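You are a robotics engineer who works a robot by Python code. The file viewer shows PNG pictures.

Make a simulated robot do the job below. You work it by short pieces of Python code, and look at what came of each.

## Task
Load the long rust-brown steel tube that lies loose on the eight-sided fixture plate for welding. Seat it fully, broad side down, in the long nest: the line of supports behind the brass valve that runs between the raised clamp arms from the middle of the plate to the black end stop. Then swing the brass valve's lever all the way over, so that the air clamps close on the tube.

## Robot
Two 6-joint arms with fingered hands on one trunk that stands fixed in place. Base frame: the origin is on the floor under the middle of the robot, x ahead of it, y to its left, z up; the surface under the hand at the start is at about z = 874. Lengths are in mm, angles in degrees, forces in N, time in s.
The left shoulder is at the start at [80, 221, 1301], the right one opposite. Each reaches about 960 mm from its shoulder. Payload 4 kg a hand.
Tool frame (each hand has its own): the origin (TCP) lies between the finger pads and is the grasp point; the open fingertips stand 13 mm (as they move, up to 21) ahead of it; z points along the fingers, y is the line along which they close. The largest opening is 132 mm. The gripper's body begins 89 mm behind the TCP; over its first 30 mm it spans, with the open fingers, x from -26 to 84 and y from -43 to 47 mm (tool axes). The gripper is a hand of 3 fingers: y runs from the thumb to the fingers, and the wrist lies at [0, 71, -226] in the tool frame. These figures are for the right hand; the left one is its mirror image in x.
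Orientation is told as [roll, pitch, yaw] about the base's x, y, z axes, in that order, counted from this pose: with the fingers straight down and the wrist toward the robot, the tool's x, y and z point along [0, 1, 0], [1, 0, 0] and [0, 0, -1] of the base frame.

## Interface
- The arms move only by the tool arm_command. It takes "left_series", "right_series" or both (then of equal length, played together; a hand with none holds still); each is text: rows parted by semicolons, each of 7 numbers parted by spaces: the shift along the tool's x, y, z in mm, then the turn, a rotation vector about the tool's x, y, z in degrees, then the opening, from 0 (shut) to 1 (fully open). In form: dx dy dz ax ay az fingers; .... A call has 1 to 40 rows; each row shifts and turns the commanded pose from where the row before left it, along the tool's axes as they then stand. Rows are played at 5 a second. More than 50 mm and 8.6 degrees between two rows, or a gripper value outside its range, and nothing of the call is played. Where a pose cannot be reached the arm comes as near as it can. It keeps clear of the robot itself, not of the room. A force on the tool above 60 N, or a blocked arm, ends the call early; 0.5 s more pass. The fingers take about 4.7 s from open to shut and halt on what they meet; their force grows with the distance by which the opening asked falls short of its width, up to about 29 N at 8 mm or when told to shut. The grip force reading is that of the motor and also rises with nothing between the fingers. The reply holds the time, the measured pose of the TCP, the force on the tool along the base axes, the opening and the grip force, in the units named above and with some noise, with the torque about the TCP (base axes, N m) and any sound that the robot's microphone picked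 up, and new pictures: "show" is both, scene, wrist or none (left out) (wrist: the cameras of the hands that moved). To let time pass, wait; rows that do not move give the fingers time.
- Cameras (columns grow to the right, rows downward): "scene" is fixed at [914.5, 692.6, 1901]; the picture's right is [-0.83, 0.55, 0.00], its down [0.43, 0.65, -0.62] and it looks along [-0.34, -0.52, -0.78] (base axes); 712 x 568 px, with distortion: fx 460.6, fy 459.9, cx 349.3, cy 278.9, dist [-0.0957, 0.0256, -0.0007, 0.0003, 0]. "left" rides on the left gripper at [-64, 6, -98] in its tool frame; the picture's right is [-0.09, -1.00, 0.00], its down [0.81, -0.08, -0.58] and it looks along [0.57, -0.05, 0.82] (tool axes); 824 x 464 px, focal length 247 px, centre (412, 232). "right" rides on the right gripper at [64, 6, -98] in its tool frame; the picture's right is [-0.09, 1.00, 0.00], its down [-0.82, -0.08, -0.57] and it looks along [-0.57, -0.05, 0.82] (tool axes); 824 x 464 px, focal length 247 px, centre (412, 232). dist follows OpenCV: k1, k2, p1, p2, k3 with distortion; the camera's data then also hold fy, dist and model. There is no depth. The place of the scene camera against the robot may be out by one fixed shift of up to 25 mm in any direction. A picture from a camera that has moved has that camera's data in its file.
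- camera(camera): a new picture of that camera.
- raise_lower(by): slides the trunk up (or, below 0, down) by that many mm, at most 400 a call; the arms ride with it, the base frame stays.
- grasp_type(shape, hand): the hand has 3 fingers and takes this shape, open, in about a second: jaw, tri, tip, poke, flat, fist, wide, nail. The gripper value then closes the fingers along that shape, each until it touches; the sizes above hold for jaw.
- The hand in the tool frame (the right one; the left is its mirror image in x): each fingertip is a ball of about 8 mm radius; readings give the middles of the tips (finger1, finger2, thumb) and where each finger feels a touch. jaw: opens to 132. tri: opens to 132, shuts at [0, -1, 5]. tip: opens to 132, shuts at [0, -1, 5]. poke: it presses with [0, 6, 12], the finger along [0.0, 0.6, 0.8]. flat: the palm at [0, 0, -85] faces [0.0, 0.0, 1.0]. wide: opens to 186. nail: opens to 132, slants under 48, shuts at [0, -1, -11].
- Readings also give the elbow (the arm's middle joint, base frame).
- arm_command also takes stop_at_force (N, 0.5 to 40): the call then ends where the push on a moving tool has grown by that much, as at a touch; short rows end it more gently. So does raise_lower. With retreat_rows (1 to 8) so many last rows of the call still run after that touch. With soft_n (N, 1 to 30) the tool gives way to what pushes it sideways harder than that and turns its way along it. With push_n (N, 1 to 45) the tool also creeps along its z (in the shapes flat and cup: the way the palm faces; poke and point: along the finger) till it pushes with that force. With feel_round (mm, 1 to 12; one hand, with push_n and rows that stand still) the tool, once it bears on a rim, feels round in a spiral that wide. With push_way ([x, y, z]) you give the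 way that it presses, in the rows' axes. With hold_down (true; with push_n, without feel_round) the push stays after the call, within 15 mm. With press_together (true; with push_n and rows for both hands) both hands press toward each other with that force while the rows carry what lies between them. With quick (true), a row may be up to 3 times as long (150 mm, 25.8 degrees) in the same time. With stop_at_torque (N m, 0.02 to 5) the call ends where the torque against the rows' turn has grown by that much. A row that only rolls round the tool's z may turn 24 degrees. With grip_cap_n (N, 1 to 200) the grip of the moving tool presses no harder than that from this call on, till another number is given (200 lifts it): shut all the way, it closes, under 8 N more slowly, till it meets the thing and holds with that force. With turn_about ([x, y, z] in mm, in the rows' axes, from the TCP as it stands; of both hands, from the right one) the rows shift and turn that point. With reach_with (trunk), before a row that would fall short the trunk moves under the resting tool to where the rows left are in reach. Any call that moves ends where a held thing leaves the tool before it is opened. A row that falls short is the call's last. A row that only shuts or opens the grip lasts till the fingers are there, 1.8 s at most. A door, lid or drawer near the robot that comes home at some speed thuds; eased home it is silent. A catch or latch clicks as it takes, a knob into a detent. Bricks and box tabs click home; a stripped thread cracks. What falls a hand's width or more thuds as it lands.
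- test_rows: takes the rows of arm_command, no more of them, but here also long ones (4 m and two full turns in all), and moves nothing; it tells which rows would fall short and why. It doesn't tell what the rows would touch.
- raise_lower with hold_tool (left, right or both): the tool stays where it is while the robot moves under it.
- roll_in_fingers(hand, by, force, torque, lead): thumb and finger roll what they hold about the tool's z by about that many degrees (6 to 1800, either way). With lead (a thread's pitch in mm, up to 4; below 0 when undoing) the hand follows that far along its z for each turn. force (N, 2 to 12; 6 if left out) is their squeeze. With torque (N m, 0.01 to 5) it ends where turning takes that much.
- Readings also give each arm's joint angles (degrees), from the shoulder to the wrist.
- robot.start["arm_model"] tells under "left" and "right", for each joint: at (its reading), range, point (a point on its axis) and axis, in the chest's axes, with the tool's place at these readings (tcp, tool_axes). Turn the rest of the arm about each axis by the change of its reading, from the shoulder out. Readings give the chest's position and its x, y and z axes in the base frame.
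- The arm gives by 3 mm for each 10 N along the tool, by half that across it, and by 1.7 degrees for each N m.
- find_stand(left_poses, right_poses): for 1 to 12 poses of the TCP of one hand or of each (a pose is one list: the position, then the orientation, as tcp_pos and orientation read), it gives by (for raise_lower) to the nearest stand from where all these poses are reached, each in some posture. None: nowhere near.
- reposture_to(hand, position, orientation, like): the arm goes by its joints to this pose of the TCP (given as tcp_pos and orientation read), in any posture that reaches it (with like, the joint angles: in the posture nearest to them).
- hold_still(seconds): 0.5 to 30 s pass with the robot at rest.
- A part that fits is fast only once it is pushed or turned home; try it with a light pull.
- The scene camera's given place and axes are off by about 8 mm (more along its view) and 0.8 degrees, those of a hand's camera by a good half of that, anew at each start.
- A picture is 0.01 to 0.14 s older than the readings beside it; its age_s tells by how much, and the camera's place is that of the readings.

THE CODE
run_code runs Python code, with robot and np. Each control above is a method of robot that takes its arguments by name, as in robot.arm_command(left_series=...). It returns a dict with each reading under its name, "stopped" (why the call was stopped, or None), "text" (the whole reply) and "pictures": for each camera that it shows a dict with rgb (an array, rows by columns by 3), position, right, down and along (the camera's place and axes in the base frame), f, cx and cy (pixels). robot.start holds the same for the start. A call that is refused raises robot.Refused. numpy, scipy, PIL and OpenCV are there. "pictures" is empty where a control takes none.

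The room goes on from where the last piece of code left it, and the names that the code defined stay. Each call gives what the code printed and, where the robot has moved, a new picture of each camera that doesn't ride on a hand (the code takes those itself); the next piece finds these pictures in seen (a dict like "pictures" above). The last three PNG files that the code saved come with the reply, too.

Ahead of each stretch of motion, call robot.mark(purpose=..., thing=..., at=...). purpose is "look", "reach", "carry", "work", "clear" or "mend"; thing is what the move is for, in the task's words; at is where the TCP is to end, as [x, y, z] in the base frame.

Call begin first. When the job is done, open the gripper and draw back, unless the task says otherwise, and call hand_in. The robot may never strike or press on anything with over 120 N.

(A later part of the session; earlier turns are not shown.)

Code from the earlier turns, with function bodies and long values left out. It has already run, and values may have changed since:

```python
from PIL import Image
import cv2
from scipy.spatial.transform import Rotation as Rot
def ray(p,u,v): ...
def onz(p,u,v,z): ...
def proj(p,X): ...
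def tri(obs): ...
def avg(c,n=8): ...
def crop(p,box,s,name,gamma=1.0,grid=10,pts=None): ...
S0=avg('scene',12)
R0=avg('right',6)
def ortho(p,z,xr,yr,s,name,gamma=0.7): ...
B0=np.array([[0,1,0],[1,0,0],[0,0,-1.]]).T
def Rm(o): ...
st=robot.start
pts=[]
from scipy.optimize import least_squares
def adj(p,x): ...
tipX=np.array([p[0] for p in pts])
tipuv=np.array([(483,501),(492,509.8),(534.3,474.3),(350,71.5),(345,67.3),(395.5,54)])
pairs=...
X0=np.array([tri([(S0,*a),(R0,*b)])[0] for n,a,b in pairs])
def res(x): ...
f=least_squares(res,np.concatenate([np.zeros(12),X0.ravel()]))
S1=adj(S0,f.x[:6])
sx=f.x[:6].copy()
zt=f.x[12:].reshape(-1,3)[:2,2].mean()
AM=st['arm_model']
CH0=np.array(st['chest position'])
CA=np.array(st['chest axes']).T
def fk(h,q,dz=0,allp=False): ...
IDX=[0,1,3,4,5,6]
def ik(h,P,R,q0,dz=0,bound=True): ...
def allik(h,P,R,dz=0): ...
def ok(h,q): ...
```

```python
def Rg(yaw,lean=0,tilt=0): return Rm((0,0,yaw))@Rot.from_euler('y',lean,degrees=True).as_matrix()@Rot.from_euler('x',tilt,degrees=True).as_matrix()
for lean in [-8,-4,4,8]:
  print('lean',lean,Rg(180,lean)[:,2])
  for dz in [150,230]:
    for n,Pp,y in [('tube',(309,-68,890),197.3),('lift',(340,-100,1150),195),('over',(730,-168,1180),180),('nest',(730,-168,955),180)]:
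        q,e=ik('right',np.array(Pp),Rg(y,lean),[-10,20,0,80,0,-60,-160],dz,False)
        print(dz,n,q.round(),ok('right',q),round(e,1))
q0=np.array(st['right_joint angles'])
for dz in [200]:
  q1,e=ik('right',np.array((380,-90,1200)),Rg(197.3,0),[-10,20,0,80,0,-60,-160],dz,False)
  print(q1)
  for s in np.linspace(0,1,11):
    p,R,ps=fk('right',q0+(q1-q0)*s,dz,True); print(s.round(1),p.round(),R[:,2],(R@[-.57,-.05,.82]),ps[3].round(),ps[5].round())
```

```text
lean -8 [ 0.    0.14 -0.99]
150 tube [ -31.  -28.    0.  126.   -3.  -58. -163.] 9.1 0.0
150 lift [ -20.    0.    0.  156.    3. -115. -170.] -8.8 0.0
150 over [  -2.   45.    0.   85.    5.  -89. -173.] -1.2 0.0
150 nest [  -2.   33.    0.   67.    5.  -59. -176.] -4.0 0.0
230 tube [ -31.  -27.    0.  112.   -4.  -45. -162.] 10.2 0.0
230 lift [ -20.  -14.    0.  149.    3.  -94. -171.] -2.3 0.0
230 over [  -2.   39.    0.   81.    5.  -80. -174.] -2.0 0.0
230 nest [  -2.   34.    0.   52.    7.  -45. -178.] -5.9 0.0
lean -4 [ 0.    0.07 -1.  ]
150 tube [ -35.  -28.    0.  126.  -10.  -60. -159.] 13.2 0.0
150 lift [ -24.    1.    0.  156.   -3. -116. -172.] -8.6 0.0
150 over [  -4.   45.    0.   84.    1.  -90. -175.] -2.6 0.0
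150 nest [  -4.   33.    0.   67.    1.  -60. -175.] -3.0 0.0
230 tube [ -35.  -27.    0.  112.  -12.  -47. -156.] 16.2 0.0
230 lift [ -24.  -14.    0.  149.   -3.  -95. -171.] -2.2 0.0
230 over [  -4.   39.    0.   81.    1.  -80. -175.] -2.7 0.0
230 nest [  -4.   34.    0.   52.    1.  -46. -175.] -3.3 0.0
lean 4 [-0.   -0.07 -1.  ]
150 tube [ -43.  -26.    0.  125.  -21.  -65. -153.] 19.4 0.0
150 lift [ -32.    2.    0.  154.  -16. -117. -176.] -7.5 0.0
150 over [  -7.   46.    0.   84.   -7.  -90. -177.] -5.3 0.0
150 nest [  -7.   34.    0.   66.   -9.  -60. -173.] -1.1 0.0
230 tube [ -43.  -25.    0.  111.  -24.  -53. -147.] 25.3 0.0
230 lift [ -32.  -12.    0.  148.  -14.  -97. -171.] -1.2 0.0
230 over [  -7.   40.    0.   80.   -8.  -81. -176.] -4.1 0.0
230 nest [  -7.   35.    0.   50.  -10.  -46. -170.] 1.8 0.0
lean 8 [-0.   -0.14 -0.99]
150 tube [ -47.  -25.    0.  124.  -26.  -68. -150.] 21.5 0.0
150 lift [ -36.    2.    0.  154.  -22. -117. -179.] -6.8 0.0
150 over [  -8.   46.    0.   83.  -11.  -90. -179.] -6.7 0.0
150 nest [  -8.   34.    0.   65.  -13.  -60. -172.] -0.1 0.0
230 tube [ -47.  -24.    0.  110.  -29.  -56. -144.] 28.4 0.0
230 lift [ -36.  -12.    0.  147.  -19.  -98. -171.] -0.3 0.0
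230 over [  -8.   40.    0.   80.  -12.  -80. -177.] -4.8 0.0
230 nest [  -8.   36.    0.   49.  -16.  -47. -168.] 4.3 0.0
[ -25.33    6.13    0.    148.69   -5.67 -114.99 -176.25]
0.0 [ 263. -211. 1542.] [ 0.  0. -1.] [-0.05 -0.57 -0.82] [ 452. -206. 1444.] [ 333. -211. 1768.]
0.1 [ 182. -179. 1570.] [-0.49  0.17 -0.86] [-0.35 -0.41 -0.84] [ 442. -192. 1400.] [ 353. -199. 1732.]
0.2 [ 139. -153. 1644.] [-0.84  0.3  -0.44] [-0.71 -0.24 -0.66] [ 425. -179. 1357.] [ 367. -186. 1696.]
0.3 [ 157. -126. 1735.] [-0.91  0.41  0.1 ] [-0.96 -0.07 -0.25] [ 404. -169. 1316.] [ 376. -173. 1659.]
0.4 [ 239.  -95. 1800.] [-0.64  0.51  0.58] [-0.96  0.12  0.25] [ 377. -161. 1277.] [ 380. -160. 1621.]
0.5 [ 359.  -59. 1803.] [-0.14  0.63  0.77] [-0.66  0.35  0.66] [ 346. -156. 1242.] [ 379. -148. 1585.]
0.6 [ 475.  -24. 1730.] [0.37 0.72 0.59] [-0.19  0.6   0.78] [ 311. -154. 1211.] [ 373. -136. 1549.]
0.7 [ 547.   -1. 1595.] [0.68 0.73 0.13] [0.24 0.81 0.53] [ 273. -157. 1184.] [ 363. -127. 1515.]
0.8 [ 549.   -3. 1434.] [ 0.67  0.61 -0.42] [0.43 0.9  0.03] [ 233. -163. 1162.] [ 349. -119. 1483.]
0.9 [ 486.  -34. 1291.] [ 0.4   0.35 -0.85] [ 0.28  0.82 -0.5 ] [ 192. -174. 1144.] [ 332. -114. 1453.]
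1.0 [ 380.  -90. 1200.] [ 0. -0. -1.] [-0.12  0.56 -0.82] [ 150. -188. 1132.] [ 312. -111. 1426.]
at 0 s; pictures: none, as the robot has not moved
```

```python
for lean in [10,15,20]:
  for dz in [240,280]:
    print('lean',lean,dz)
    for n,Pp,y in [('flip',(540,-200,1280),197.3),('pre',(309,-68,980),197.3),('tube',(309,-68,890),197.3),('lift',(400,-80,1050),195),('lift2',(520,-110,1150),190),('over',(730,-165,1150),184),('low',(730,-170,1020),180),('nest',(730,-168,965),180),('nest2',(730,-190,940),180)]:
        q,e=ik('right',np.array(Pp),Rg(y,lean),[-10,20,0,80,0,-60,-160],dz,False)
        print(dz,n,q.round(),ok('right',q),round(e,1),fk('right',q,dz,True)[2][3].round())
crop(S0,(130,170,370,410),5,'a.png',0.65)
```

```text
lean 10 240
240 flip [  -6.   25.    0.  128.   -0. -111. -195.] -23.3 0.0 [ 270. -202. 1216.]
240 pre [ -48.  -24.    0.  123.  -28.  -70. -150.] 22.3 0.0 [   2. -309. 1183.]
240 tube [ -48.  -23.    0.  108.  -32.  -57. -141.] 30.7 0.0 [   6. -304. 1181.]
240 lift [ -34.  -11.    0.  126.  -20.  -78. -167.] 4.7 0.0 [  49. -242. 1166.]
240 lift2 [ -21.   10.    0.  120.  -14.  -92. -179.] -6.5 0.0 [ 177. -184. 1179.]
240 over [  -9.   37.    0.   77.  -11.  -75. -180.] -7.7 0.0 [ 333. -181. 1265.]
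240 low [  -9.   34.    0.   60.  -16.  -56. -171.] 1.5 0.0 [ 319. -184. 1253.]
240 nest [  -9.   36.    0.   48.  -19.  -47. -166.] 5.6 0.0 [ 327. -182. 1259.]
240 nest2 [  -7.   37.    0.   42.  -19.  -41. -167.] 5.1 0.0 [ 333. -190. 1263.]
lean 10 280
280 flip [  -6.   19.    0.  127.   -0. -105. -195.] -23.3 0.0 [ 239. -205. 1240.]
280 pre [ -48.  -24.    0.  117.  -30.  -64. -146.] 25.9 0.0 [   2. -309. 1223.]
280 tube [ -48.  -21.    0.  100.  -35.  -51. -137.] 35.0 0.0 [  13. -297. 1218.]
280 lift [ -34.  -13.    0.  120.  -20.  -71. -165.] 7.2 0.0 [  40. -247. 1207.]
280 lift2 [ -21.    7.    0.  117.  -15.  -85. -177.] -4.8 0.0 [ 158. -192. 1213.]
280 over [  -9.   35.    0.   73.  -12.  -69. -179.] -6.6 0.0 [ 325. -183. 1297.]
280 low [  -9.   35.    0.   52.  -18.  -50. -168.] 4.1 0.0 [ 323. -183. 1296.]
280 nest [  -9.   39.    0.   35.  -22.  -37. -161.] 10.8 0.0 [ 344. -179. 1316.]
280 nest2 [  -7.   44.    0.   22.  -26.  -29. -158.] 14.0 0.0 [ 365. -186. 1338.]
lean 15 240
240 flip [  -8.   24.    0.  128.   -6. -110. -199.] -26.5 0.0 [ 264. -194. 1213.]
240 pre [ -52.  -22.    0.  122.  -34.  -73. -148.] 23.9 0.0 [  15. -306. 1179.]
240 tube [ -52.  -21.    0.  106.  -37.  -61. -139.] 33.1 0.0 [  19. -300. 1178.]
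240 lift [ -37.  -11.    0.  124.  -26.  -80. -167.] 5.5 0.0 [  55. -240. 1165.]
240 lift2 [ -23.   10.    0.  119.  -20.  -91. -180.] -7.5 0.0 [ 176. -179. 1179.]
240 over [ -11.   37.    0.   76.  -16.  -74. -180.] -8.0 0.0 [ 333. -173. 1266.]
240 low [ -11.   35.    0.   58.  -22.  -57. -169.] 3.3 0.0 [ 322. -175. 1256.]
240 nest [ -11.   37.    0.   46.  -26.  -47. -163.] 9.0 0.0 [ 331. -173. 1264.]
240 nest2 [  -9.   38.    0.   40.  -26.  -41. -162.] 9.6 0.0 [ 337. -181. 1269.]
lean 15 280
280 flip [  -8.   18.    0.  127.   -6. -103. -198.] -25.8 0.0 [ 233. -198. 1237.]
280 pre [ -52.  -22.    0.  115.  -35.  -68. -144.] 27.8 0.0 [  15. -306. 1219.]
280 tube [ -52.  -20.    0.   98.  -40.  -56. -134.] 37.8 0.0 [  25. -293. 1215.]
280 lift [ -37.  -12.    0.  119.  -26.  -73. -163.] 8.6 0.0 [  47. -246. 1206.]
280 lift2 [ -23.    7.    0.  116.  -20.  -85. -177.] -5.3 0.0 [ 158. -187. 1214.]
280 over [ -11.   36.    0.   72.  -17.  -69. -178.] -6.3 0.0 [ 324. -175. 1298.]
280 low [ -11.   36.    0.   50.  -24.  -50. -165.] 7.0 0.0 [ 327. -174. 1300.]
280 nest [ -11.   42.    0.   30.  -31.  -37. -155.] 16.7 0.0 [ 352. -169. 1325.]
280 nest2 [  -9.   48.    0.   12.  -40.  -27. -146.] 10.1 1.9 [ 382. -175. 1360.]
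lean 20 240
240 flip [ -11.   23.    0.  129.  -12. -108. -201.] -29.5 0.0 [ 256. -186. 1210.]
240 pre [ -56.  -20.    0.  119.  -38.  -77. -147.] 24.7 0.0 [  26. -300. 1176.]
240 tube [ -56.  -19.    0.  103.  -42.  -66. -137.] 34.7 0.0 [  30. -294. 1174.]
240 lift [ -40.  -10.    0.  122.  -31.  -81. -166.] 6.0 0.0 [  60. -238. 1165.]
240 lift2 [ -26.   11.    0.  118.  -25.  -91. -180.] -8.5 0.0 [ 175. -174. 1179.]
240 over [ -13.   37.    0.   75.  -22.  -74. -180.] -8.1 0.0 [ 331. -165. 1266.]
240 low [ -12.   36.    0.   56.  -28.  -57. -167.] 5.3 0.0 [ 324. -167. 1259.]
240 nest [ -13.   38.    0.   42.  -33.  -47. -159.] 12.8 0.0 [ 336. -163. 1271.]
240 nest2 [ -11.   40.    0.   35.  -35.  -41. -157.] 14.7 0.0 [ 344. -172. 1277.]
lean 20 280
280 flip [ -11.   17.    0.  127.  -11. -102. -200.] -28.1 0.0 [ 225. -192. 1235.]
280 pre [ -56.  -20.    0.  113.  -40.  -72. -143.] 29.0 0.0 [  26. -300. 1216.]
280 tube [ -56.  -18.    0.   95.  -44.  -61. -132.] 39.6 0.0 [  36. -286. 1212.]
280 lift [ -40.  -11.    0.  117.  -32.  -75. -162.] 9.7 0.0 [  53. -244. 1206.]
280 lift2 [ -26.    8.    0.  114.  -26.  -85. -178.] -5.6 0.0 [ 158. -183. 1214.]
280 over [ -13.   36.    0.   71.  -22.  -69. -178.] -5.9 0.0 [ 324. -167. 1299.]
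280 low [ -12.   37.    0.   47.  -31.  -50. -162.] 10.1 0.0 [ 331. -165. 1306.]
280 nest [ -13.   45.    0.   22.  -42.  -36. -147.] 19.9 0.0 [ 366. -157. 1344.]
280 nest2 [ -10.   48.    0.   12.  -49.  -29. -140.] 10.1 7.1 [ 379. -166. 1359.]
at 0 s; pictures: a.png
```

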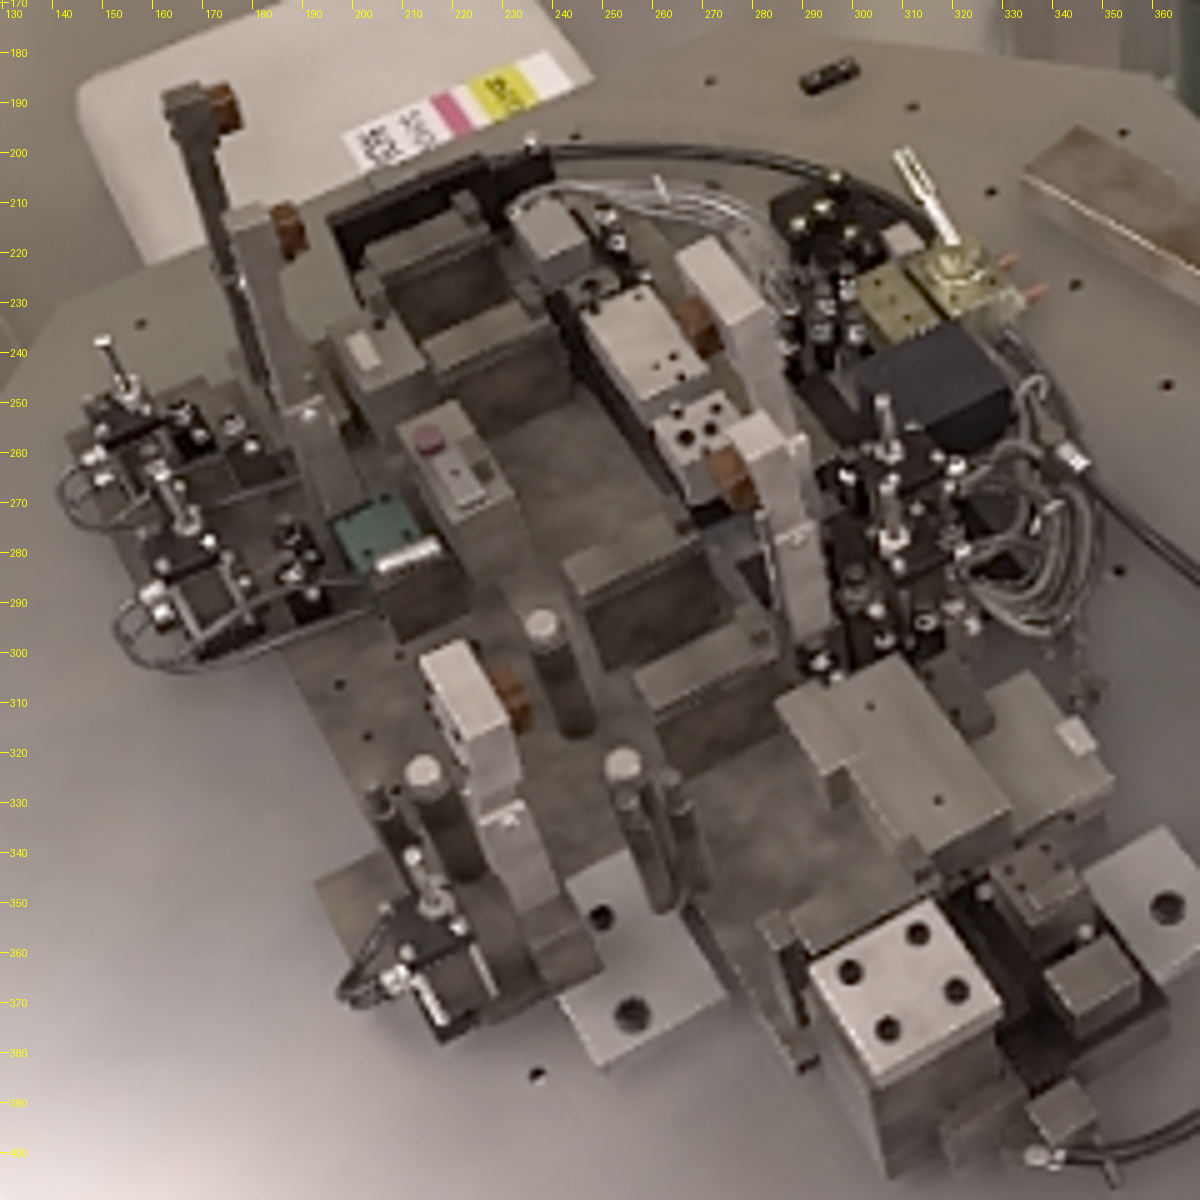

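```python
def ori(R): return Rot.from_matrix(R@B0.T).as_euler('xyz',degrees=True)
def show(r,h='right'):
    global L; L=r
    print('t',r['time_s'],'stopped',r['stopped'])
    for k in r:
        if k.startswith(h) or k.startswith('chest pos') or 'sound' in k: print(' ',k,r[k])
LEAN=12
poses=[[309,-68,890,*ori(Rg(197.3,LEAN))],[730,-175,955,*ori(Rg(180,LEAN))]]
print(robot.find_stand(right_poses=[[float(v) for v in p] for p in poses])['text'])
robot.mark(purpose='reach',thing='long rust-brown steel tube',at=[309,-68,890])
r=robot.raise_lower(by=255); show(r)
R1=avg('right',6); Image.fromarray(R1['rgb']).save('a.png')
Pf=np.array([520,-160,1260.]); Rf=Rg(178,LEAN)
qf,e=ik('right',Pf,Rf,[-10,20,0,80,0,-60,-160],255,False); print(qf,e,ok('right',qf),ori(Rf))
```

```text
by: 100.0
t 3.6 stopped None
  right_tcp_pos [267.2, -208.7, 1595.1]
  right_orientation [0.0, 0.1, 0.0]
  right_ft_force [0.3, -0.2, -0.9]
  right_moment [0.01, -0.03, -0.01]
  right_finger_gap 132.2
  right_grasp_force 0.0
  right_shape jaw
  right_fingertips [[12.4, 74.4, 5.4], [-11.3, 74.0, 4.3], [-0.1, -75.4, 3.8]]
  right_joint angles [-2.3, 75.4, 0.0, 131.1, -1.6, 113.7, 1.2]
  right_elbow [452.1, -205.9, 1497.8]
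  chest position [4.7, 2.4, 1556.5]
[ -16.59   20.31    0.    125.91  -21.99 -108.18 -179.98] 7.875336219381681e-14 -8.0 [ 12.   0. 178.]
at 4 s; pictures: scene, a.png
```

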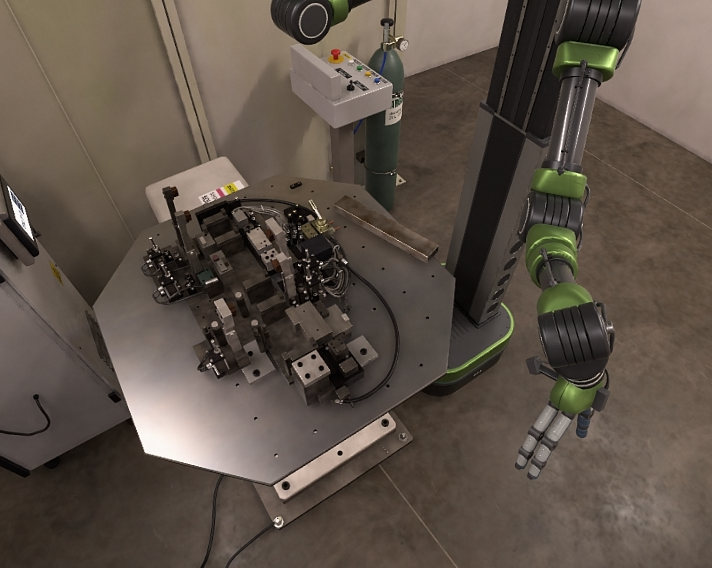

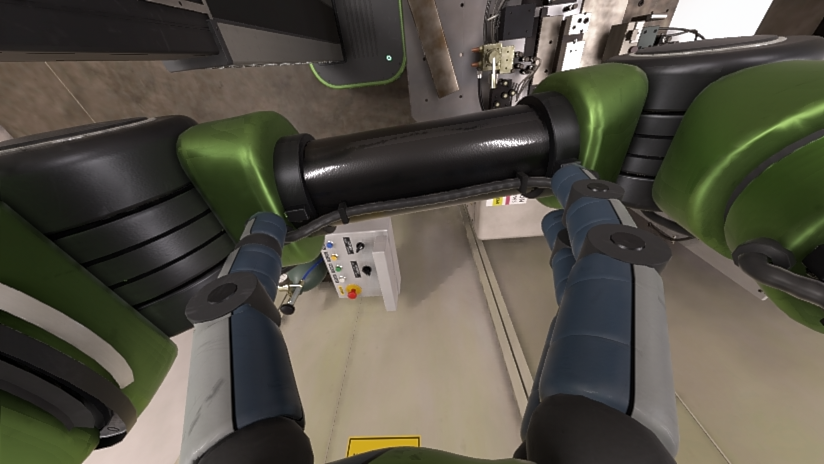

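```python
LEFT2=(np.array(r['left_tcp_pos']),np.array(r['left_orientation']),np.array(r['left_fingertips'])); S2=avg('scene',6)
for Pf in [(560,-170,1200),(600,-170,1200),(520,-170,1200)]:
  for yaw in [90,110,130]:
    qf,e=ik('right',np.array(Pf),Rg(yaw,0),[-10,20,0,80,-30,-90,-90],255,False); print(Pf,yaw,qf,round(e,1),ok('right',qf))
```

```text
(560, -170, 1200) 90 [ -14.24   27.3     0.    101.64  -51.45 -127.17 -108.86] 0.0 -12.2
(560, -170, 1200) 110 [ -14.46   24.2     0.    106.87  -45.97 -117.15 -122.51] 0.0 -2.1
(560, -170, 1200) 130 [ -13.62   21.26    0.    111.7   -37.32 -108.23 -136.35] 0.0 6.8
(600, -170, 1200) 90 [ -13.19   32.4     0.     92.75  -49.11 -124.11 -105.94] 0.0 -9.1
(600, -170, 1200) 110 [ -13.34   29.15    0.     98.45  -44.37 -114.09 -120.46] 0.0 0.9
(600, -170, 1200) 130 [ -12.51   26.13    0.    103.61  -36.21 -105.16 -135.05] 0.0 9.8
(520, -170, 1200) 90 [ -15.47   22.43    0.    109.79  -53.88 -129.91 -111.48] 0.0 -14.9
(520, -170, 1200) 110 [ -15.79   19.41    0.    114.67  -47.7  -119.92 -124.25] 0.0 -4.9
(520, -170, 1200) 130 [ -14.94   16.49    0.    119.24  -38.58 -110.99 -137.37] 0.0 4.0
at 4 s; pictures: none, as the robot has not moved
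```

```python
Pf=np.array([560,-190,1210.]); Rf=Rg(132,6)
qf,e=ik('right',Pf,Rf,[-10,20,0,80,-30,-90,-90],255,False); print(qf,e,ok('right',qf))
robot.mark(purpose='reach',thing='long rust-brown steel tube',at=[309,-68,890])
try:
    r=robot.reposture_to(hand='right',position=Pf.tolist(),orientation=ori(Rf).tolist(),like=qf.tolist()); show(r)
    R2=avg('right',6); crop(R2,(0,0,824,464),2,'a.png',0.8,50)
except robot.Refused as e: print('refused',e)
```

```text
[ -12.46   23.78    0.    109.36  -39.54 -109.9  -143.47] 1.995555540264043e-13 5.1
t 11.0 stopped None
  right_tcp_pos [560.0, -190.4, 1209.7]
  right_orientation [5.9, 0.2, 131.8]
  right_ft_force [0.2, 1.0, -0.1]
  right_moment [-0.02, 0.0, 0.02]
  right_finger_gap 132.2
  right_grasp_force 0.0
  right_shape jaw
  right_fingertips [[12.4, 74.4, 5.4], [-11.3, 74.0, 4.3], [-0.1, -75.4, 3.8]]
  right_joint angles [-12.3, 23.4, 0.0, 110.4, -39.7, -110.2, -143.7]
  right_elbow [257.6, -181.9, 1225.1]
  chest position [4.8, 2.7, 1556.4]
at 11 s; pictures: scene, a.png
```

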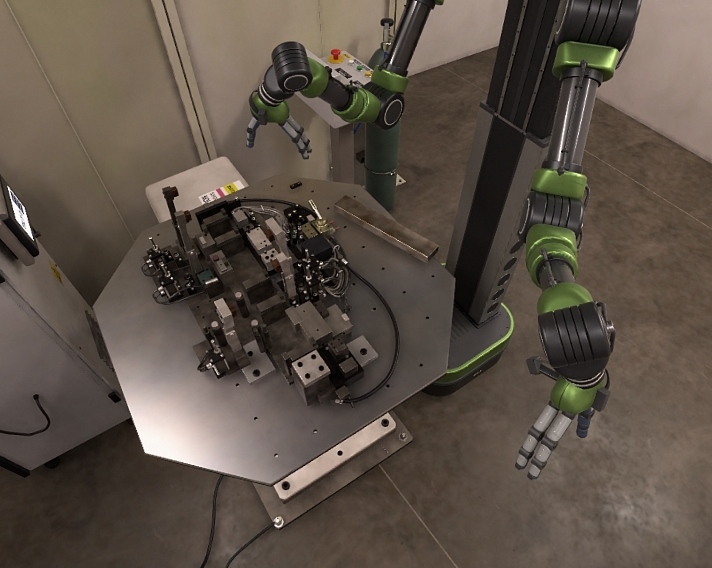

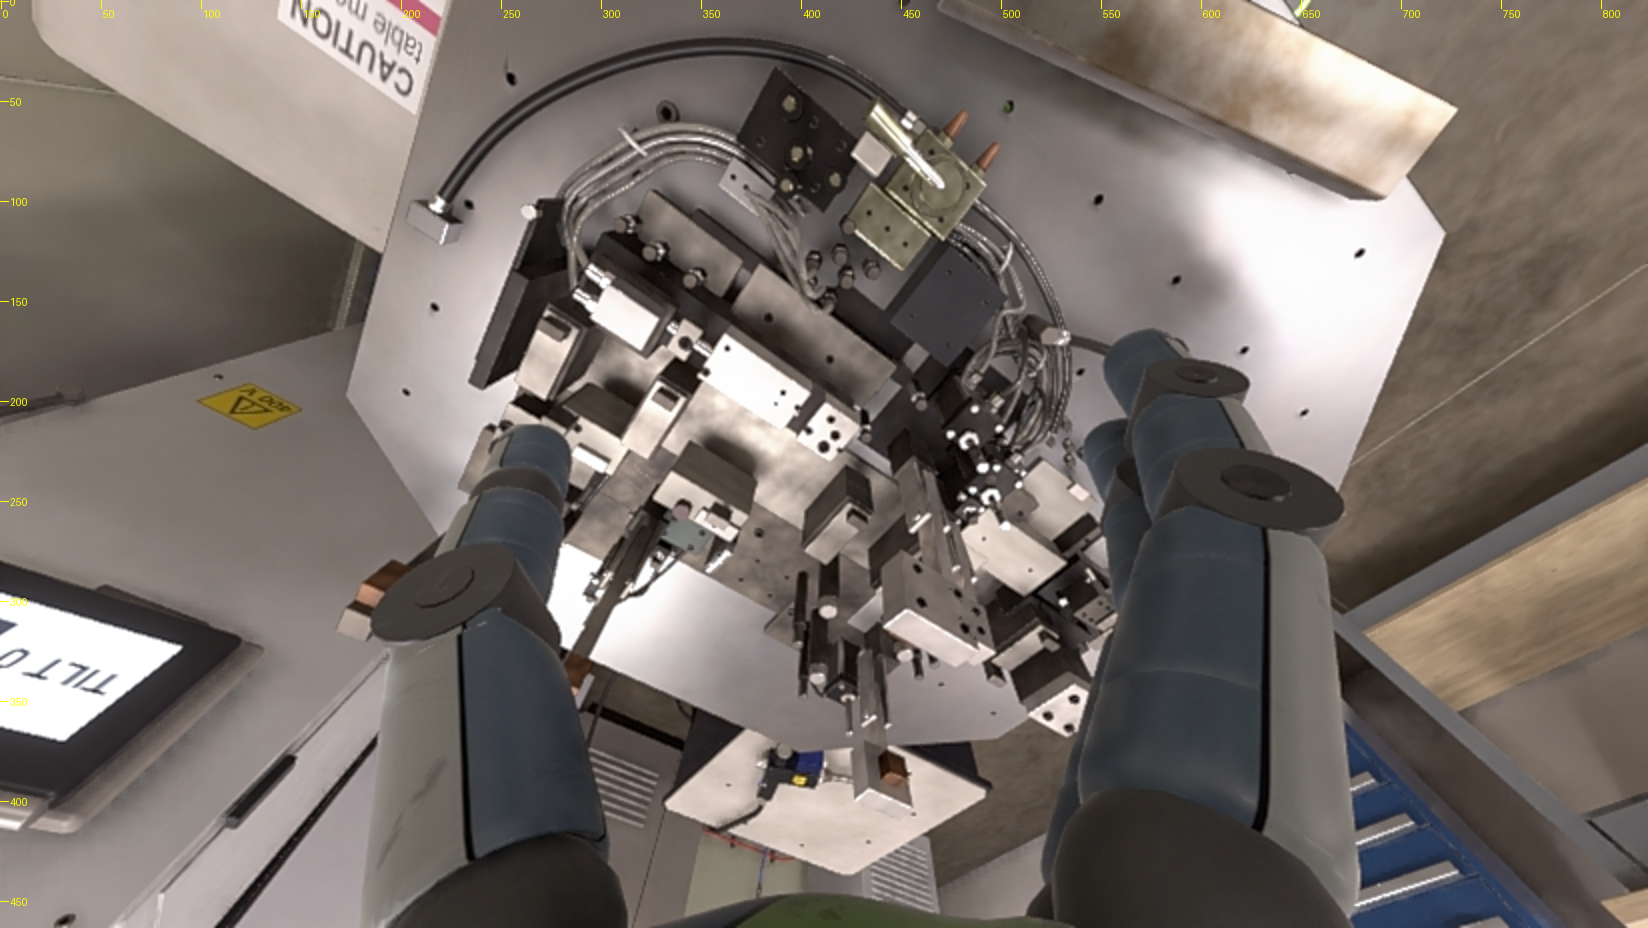

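```python
RT2=(np.array(r['right_tcp_pos']),np.array(r['right_orientation']),np.array(r['right_fingertips'])); S3=avg('scene',6)
crop(R2,(225,120,385,280),7,'a.png',0.9,10)
crop(R2,(370,190,530,350),7,'b.png',0.9,10)
crop(R2,(400,30,530,150),8,'c.png',0.9,10)
```

```text
at 11 s; pictures: a.png, b.png, c.png
```

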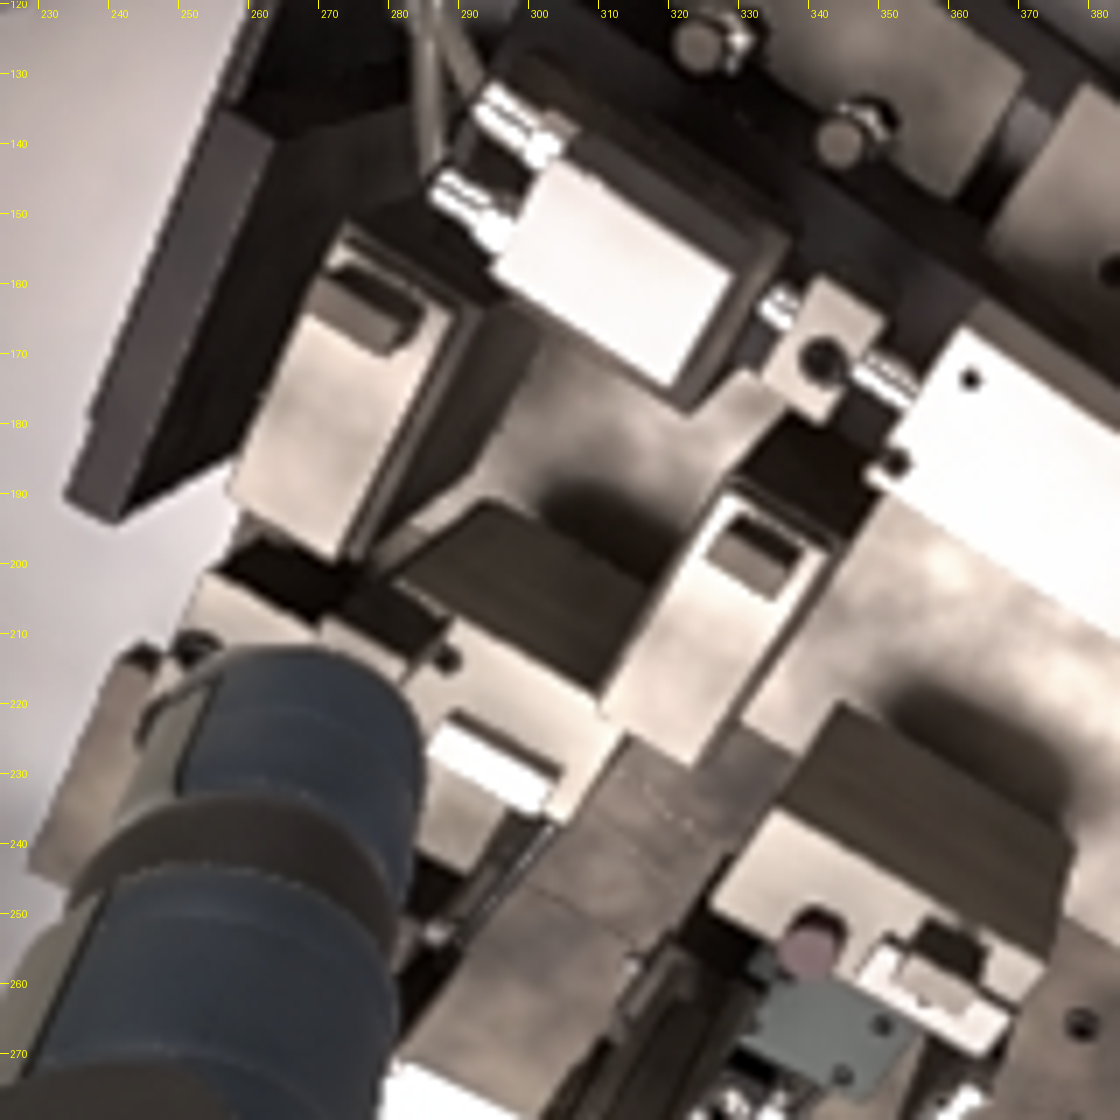

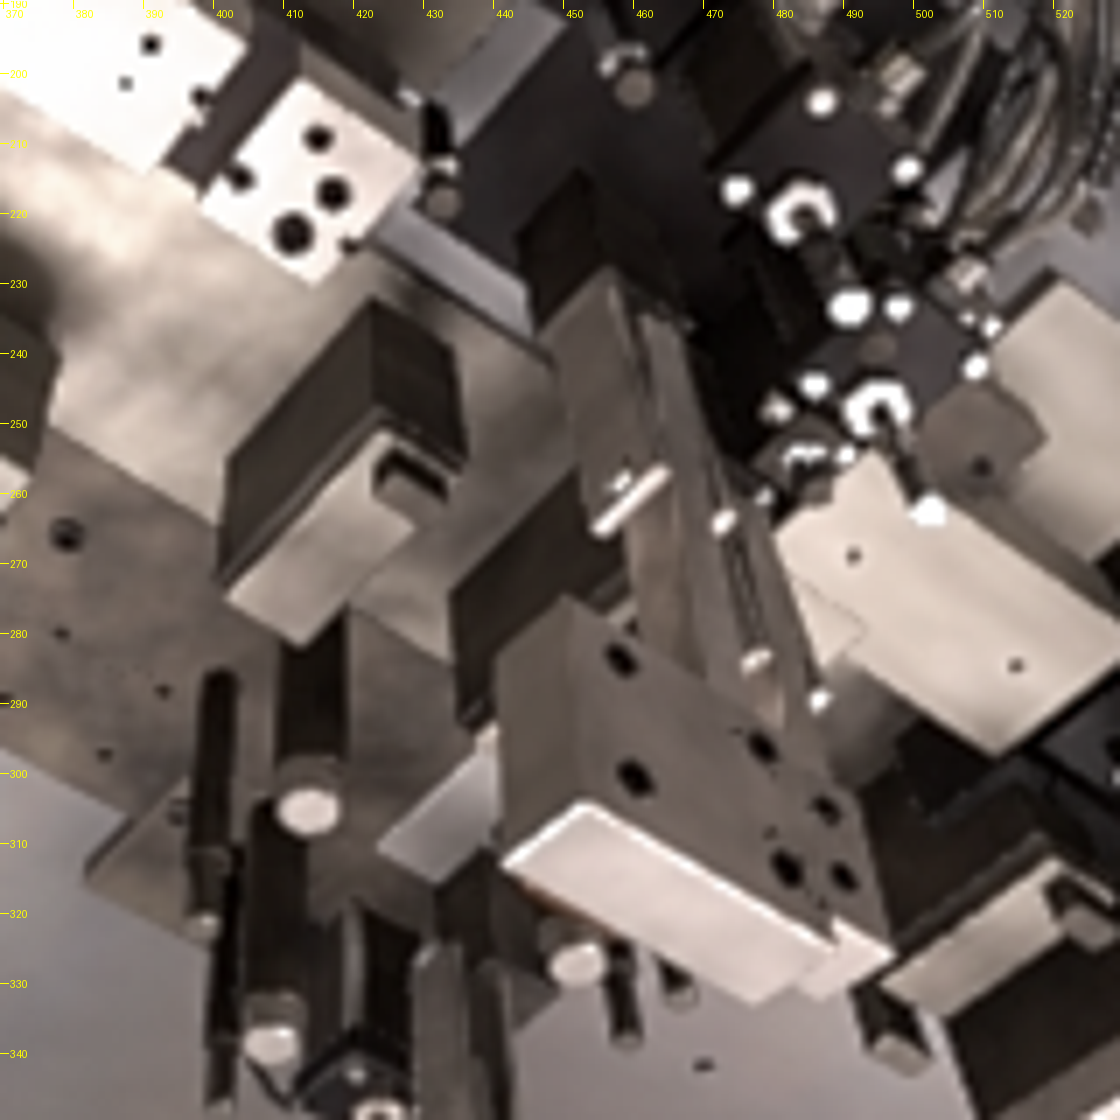

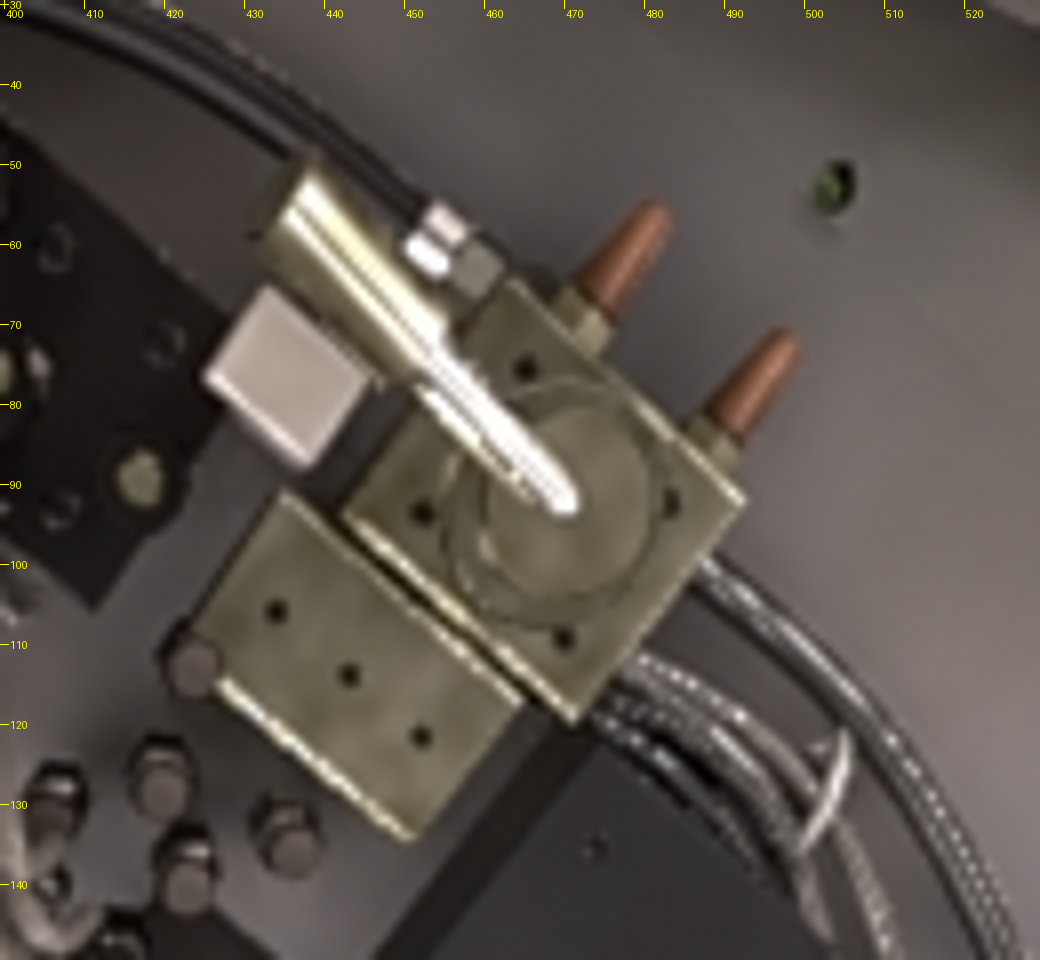

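```python
def tipsW(T): return np.array([T[0]+Rm(T[1])@t for t in T[2]])
crop(S3,(235,100,335,175),10,'a.png',0.7,pts=None)
print(proj(S1,tipsW(RT2)),proj(S1,tipsW(LEFT2)))
crop(S3,(505,400,605,490),10,'b.png',0.7)
crop(S0,(185,190,255,260),15,'c.png',0.55,5)
```

```text
[[307.63 149.1 ]
 [304.41 155.3 ]
 [248.89 143.32]] [[521.5  464.33]
 [534.68 474.45]
 [582.08 432.95]]
at 11 s; pictures: a.png, b.png, c.png
```

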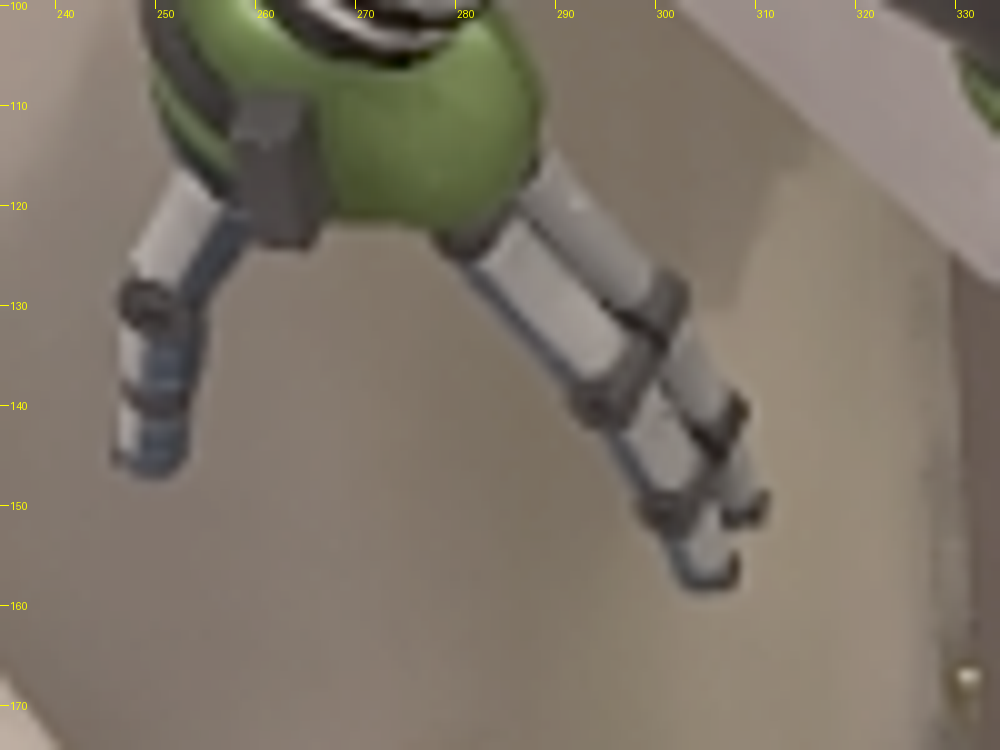

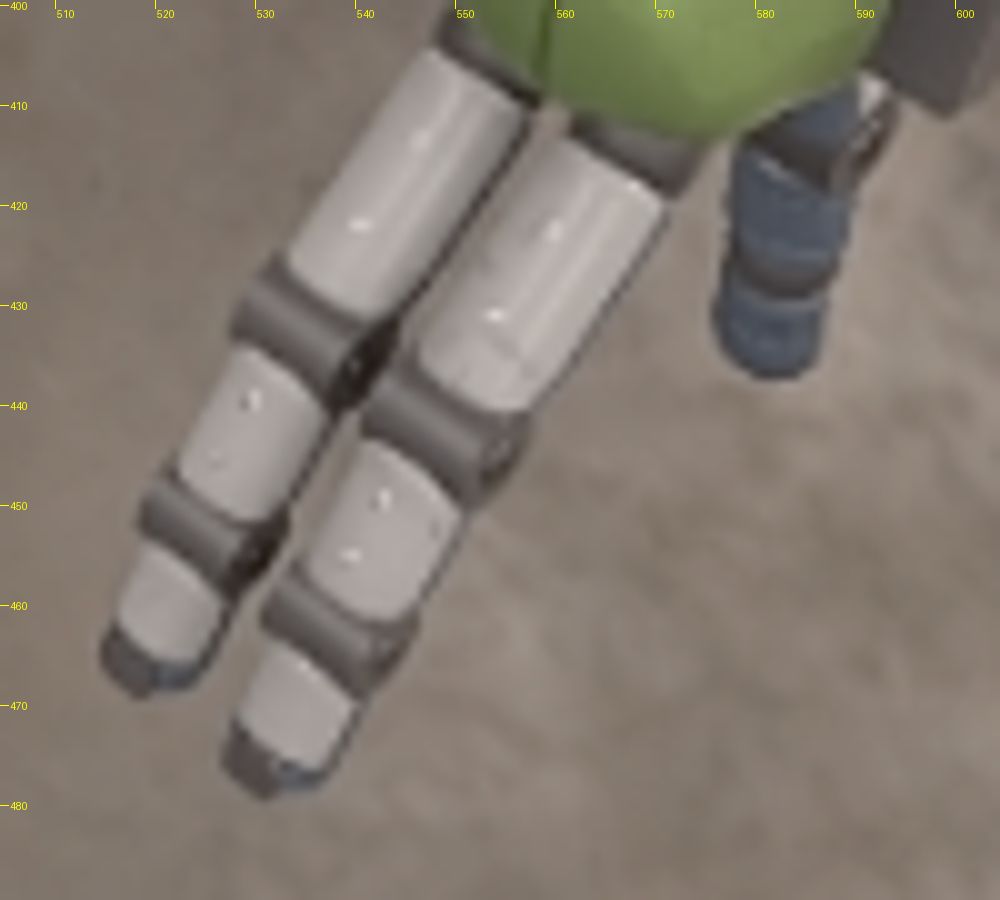

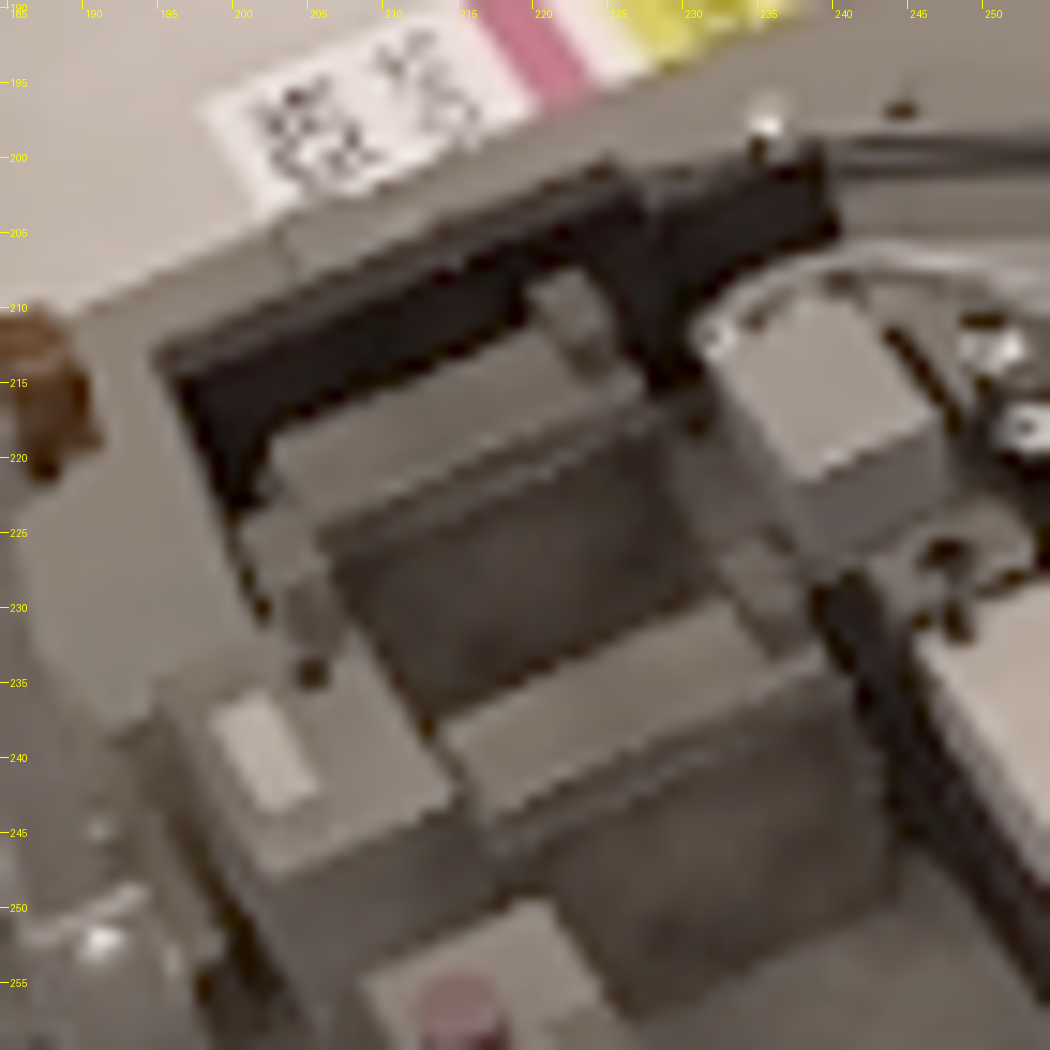

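```python
OB={}
for n,a,b in pairs: OB[n]={'S':a,'R0':b}
def add(n,**k): OB.setdefault(n,{}).update(k)
for n,a,b in [('w1',(257.1,228.9),(363.2,173.6)),('w2',(264.1,240.7),(391,195.9)),('w3',(260.7,242.7),(387.4,201.4)),('w4',(265.6,244.9),(398.2,203.3)),
('b1',(266.6,257),(411.4,222.8)),('b2',(271.5,255.2),(417,217)),('b3',(272.7,251.1),(415,209.1)),('b4',(264.8,252),(403.6,214.8)),
('pink',(215,256.8),(340,255.6)),('post1',(237.7,294),(413.4,305.3)),('post2',(254,322.3),(451.8,327)),('post3',(214,323.7),(408.2,338.8)),
('g1',(303.5,310.6),(491.4,268.8)),('g2',(317,329.3),(514.7,284.6)),('vh1',(311,233),(452.2,121.5)),('vh2',(305,226),(434,105.8)),('vs',(327.8,225.8),(483.3,92.2)),('vs2',(320.2,229),(470,109.2)),
('h1',(344.6,226.4),(503.7,52.7)),('h4',(362.8,246.4),(548.7,99.3)),('h5',(382.5,268.2),(587.7,139.6)),('h7',(432.3,275.6),(679.3,126)),
('s3a',(242,282.5),(401.6,275)),('s3b',(246,288.3),(412.3,281.8)),('s2a',(213.7,238.3),(310.3,221)),('s2b',(217.3,244),(323,229.2)),('s1a',(202.3,219),(257,190)),('s1b',(206,224.3),(272,199.3)),
('e1',(196.3,214.7),(241,194.5)),('e2',(227,202.5),(263.7,139.8)),('B1',(264.5,220),(441.2,312.8)),('B2',(272,216.7),(453,304)),('B3',(282.7,231.2),(488.5,324.5)),('B4',(275.2,234.7),(477,333)),
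('lever',(309.7,199.8),(435,55)),('hole_f',(205.3,234.2),(288.3,213.6)),('cyl1',(238.5,221.5),(320,175)),('cyl2',(246.7,217.5),(329,158.7)),('pb1',(220.5,249.5),(335.5,235.3)),('pb2',(208.7,255),(326,249)),('pb3',(232.5,268.5),(374,257.7)),
('tc3',(438,245.3),(728,53.5)),('m1',(339,226.5),(498,71.5)),('m2',(333,220.5),(481.7,55.3))]:
    add(n,S=a,R2=b)
CAM={'R0':R0,'R2':R2}
tipX=np.vstack([np.array([p[0] for p in pts]),tipsW(RT2),tipsW(LEFT2)])
tipuv=np.array([(483,501),(492,509.8),(534.3,474.3),(350,71.5),(345,67.3),(395.5,54),(308,149),(304.8,155.3),(250,143.8),(520.5,463.7),(533,473.7),(581.5,432.3)])
def hadj(p,x):
    A=np.array([p['right'],p['down'],p['along']]).T
    return adj(p,np.concatenate([A@x[:3],A@x[3:6]]))
def bundle():
    global W,SC,HX,CC
    names=[n for n in OB if len(OB[n])>1]; cams=list(CAM)
    X0=np.array([tri([((S1 if c=='S' else CAM[c]),*uv) for c,uv in OB[n].items()])[0] for n in names])
    hs=[i for i,n in enumerate(names) if n[0]=='h' and n[1].isdigit()]
    nc=12+6*len(cams)
    def mk(x):
        C={'S':adj(S0,x[:6])}
        for i,c in enumerate(cams): C[c]=adj(hadj(CAM[c],x[6:12]),x[12+6*i:18+6*i])
        return C
    def res(x):
        C=mk(x); X=x[nc:].reshape(-1,3); o=[((proj(C['S'],tipX)-tipuv)/0.9).ravel(),x[:3]/15,x[3:6]/0.6,x[6:9]/3,x[9:12]/0.35,(X[hs,2]-X[hs,2].mean())/0.3,(x[12:nc].reshape(-1,6)/[.5,.5,.5,.1,.1,.1]).ravel()]
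        for c in C:
            ii=[i for i,n in enumerate(names) if c in OB[n]]
            if ii: o.append(((proj(C[c],X[ii])-[OB[names[i]][c] for i in ii])/0.45).ravel())
        return np.concatenate(o)
    f=least_squares(res,np.concatenate([sx,np.zeros(nc-6),X0.ravel()]),loss='soft_l1',f_scale=2)
    print(f.x[:12].round(2),f.x[12:nc].round(2),round(f.cost,1),len(f.fun)-len(f.x))
    cov=np.linalg.inv(f.jac.T@f.jac); sd=np.sqrt(np.diag(cov))[nc:].reshape(-1,3)
    W=dict(zip(names,f.x[nc:].reshape(-1,3))); CC=mk(f.x); SC=CC['S']; HX=f.x[6:12]
    for i,n in enumerate(names): print(n,W[n].round(1),sd[i].round(1),max(round(float(np.linalg.norm(proj(CC[c],W[n])[0]-uv)),1) for c,uv in OB[n].items()))
bundle()
ortho(CC['R2'],W['s2b'][2],(600,880),(-400,60),3,'a.png',0.9)
ortho(SC,W['s2b'][2],(600,880),(-400,60),3,'b.png',0.6)
```

```text
[  3.89  10.31 -14.06  -0.22  -0.89   0.52   0.93   0.69   0.25   0.01  -0.34  -0.14] [-0.09 -0.01 -0.04 -0.    0.04 -0.02 -0.06  0.09  0.04  0.01  0.01  0.01] 17.0 92
tc1 [ 390.2 -228.1  903.1] [1.2 1.3 2.7] 0.8
tc2 [ 336.  -245.1  902. ] [1.1 1.4 2.9] 0.2
h1 [ 399.9 -150.1  874.8] [0.9 1.  1.8] 0.2
h2 [ 300.2 -249.2  874.8] [1.2 1.3 1.8] 0.0
h3 [ 402.2 -248.4  874.9] [1.2 1.3 1.8] 0.6
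m1 [ 424.4 -143.   892.1] [0.9 0.9 2.2] 0.4
m2 [ 424.5 -175.   891.3] [0.9 1.  2.2] 0.4
vh1 [ 513.4 -155.1  906.8] [0.9 1.  2.1] 0.1
vh2 [ 513.5 -190.2  906.9] [0.9 1.  2.1] 0.1
vs [ 459.4 -146.2  915.1] [0.9 0.9 2.1] 0.4
vs2 [ 485.9 -146.3  915.3] [0.9 0.9 2. ] 0.1
w1 [ 649.3 -221.9  945.1] [1.1 1.2 2.2] 0.2
w2 [ 653.3 -167.9  946.2] [1.1 1.2 2.1] 0.2
w3 [ 664.7 -167.2  945.6] [1.1 1.2 2.1] 0.1
w4 [ 656.9 -151.5  946. ] [1.1 1.2 2. ] 0.1
b1 [ 673.8 -112.7  942.8] [1.1 1.2 2. ] 0.1
b2 [ 659.6 -111.5  942.4] [1.  1.2 2. ] 0.1
b3 [ 650.  -122.9  942.6] [1.  1.1 2. ] 0.1
b4 [ 669.7 -131.9  942.7] [1.1 1.2 2. ] 0.2
pink [ 794.9 -179.1  958.2] [1.2 1.3 2. ] 0.1
post1 [797.6 -15.6 976.4] [1.1 1.3 1.8] 0.1
post2 [799.7  81.6 975.3] [1.1 1.4 1.8] 0.1
post3 [881.7  33.1 975.9] [1.2 1.5 1.9] 0.0
g1 [670.6  81.8 920. ] [1.1 1.2 1.9] 0.1
g2 [670.5 148.9 920.3] [1.1 1.3 1.9] 0.1
h4 [400.  -50.1 874.8] [0.9 1.  1.8] 0.0
h5 [399.9  49.9 874.8] [1.  1.1 1.8] 0.1
h7 [299.9 149.5 874.8] [1.1 1.2 1.8] 0.1
s3a [769.6 -64.2 950.6] [1.2 1.3 1.9] 0.3
s3b [769.3 -39.4 952.6] [1.1 1.3 1.9] 0.3
s2a [ 769.2 -251.6  950.7] [1.3 1.4 2.2] 0.5
s2b [ 770.1 -227.2  950.5] [1.3 1.4 2.1] 0.1
s1a [ 768.  -341.4  952.7] [1.4 1.6 2.4] 0.5
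s1b [ 768.1 -316.4  953.1] [1.4 1.5 2.3] 0.2
e1 [ 779.1 -353.3  967.5] [1.4 1.6 2.3] 0.1
e2 [ 682.8 -354.2  965. ] [1.3 1.6 2.5] 0.3
B1 [ 670.8  -69.3 1117.6] [1.  1.3 1.5] 0.2
B2 [ 651.6  -68.5 1118.8] [1.  1.3 1.5] 0.1
B3 [ 652.5  -13.3 1116.9] [0.9 1.3 1.4] 0.2
B4 [ 671.6  -13.2 1116.5] [1.  1.3 1.5] 0.0
lever [ 471.8 -226.6  962.3] [1.  1.1 2.5] 0.1
hole_f [ 782.8 -287.5  944.4] [1.4 1.5 2.3] 0.3
cyl1 [ 685.7 -272.2  954.9] [1.3 1.3 2.3] 0.7
cyl2 [ 657.  -272.9  953.7] [1.1 1.3 2.3] 0.1
pb1 [ 769.9 -204.6  948.1] [1.2 1.3 2.1] 0.1
pb2 [ 805.6 -204.8  947.8] [1.3 1.4 2.1] 0.0
pb3 [ 770.4 -125.6  946.2] [1.2 1.3 2. ] 0.3
tc3 [231.   87.  902.5] [1.3 1.2 2.1] 0.2
at 11 s; pictures: a.png, b.png
```

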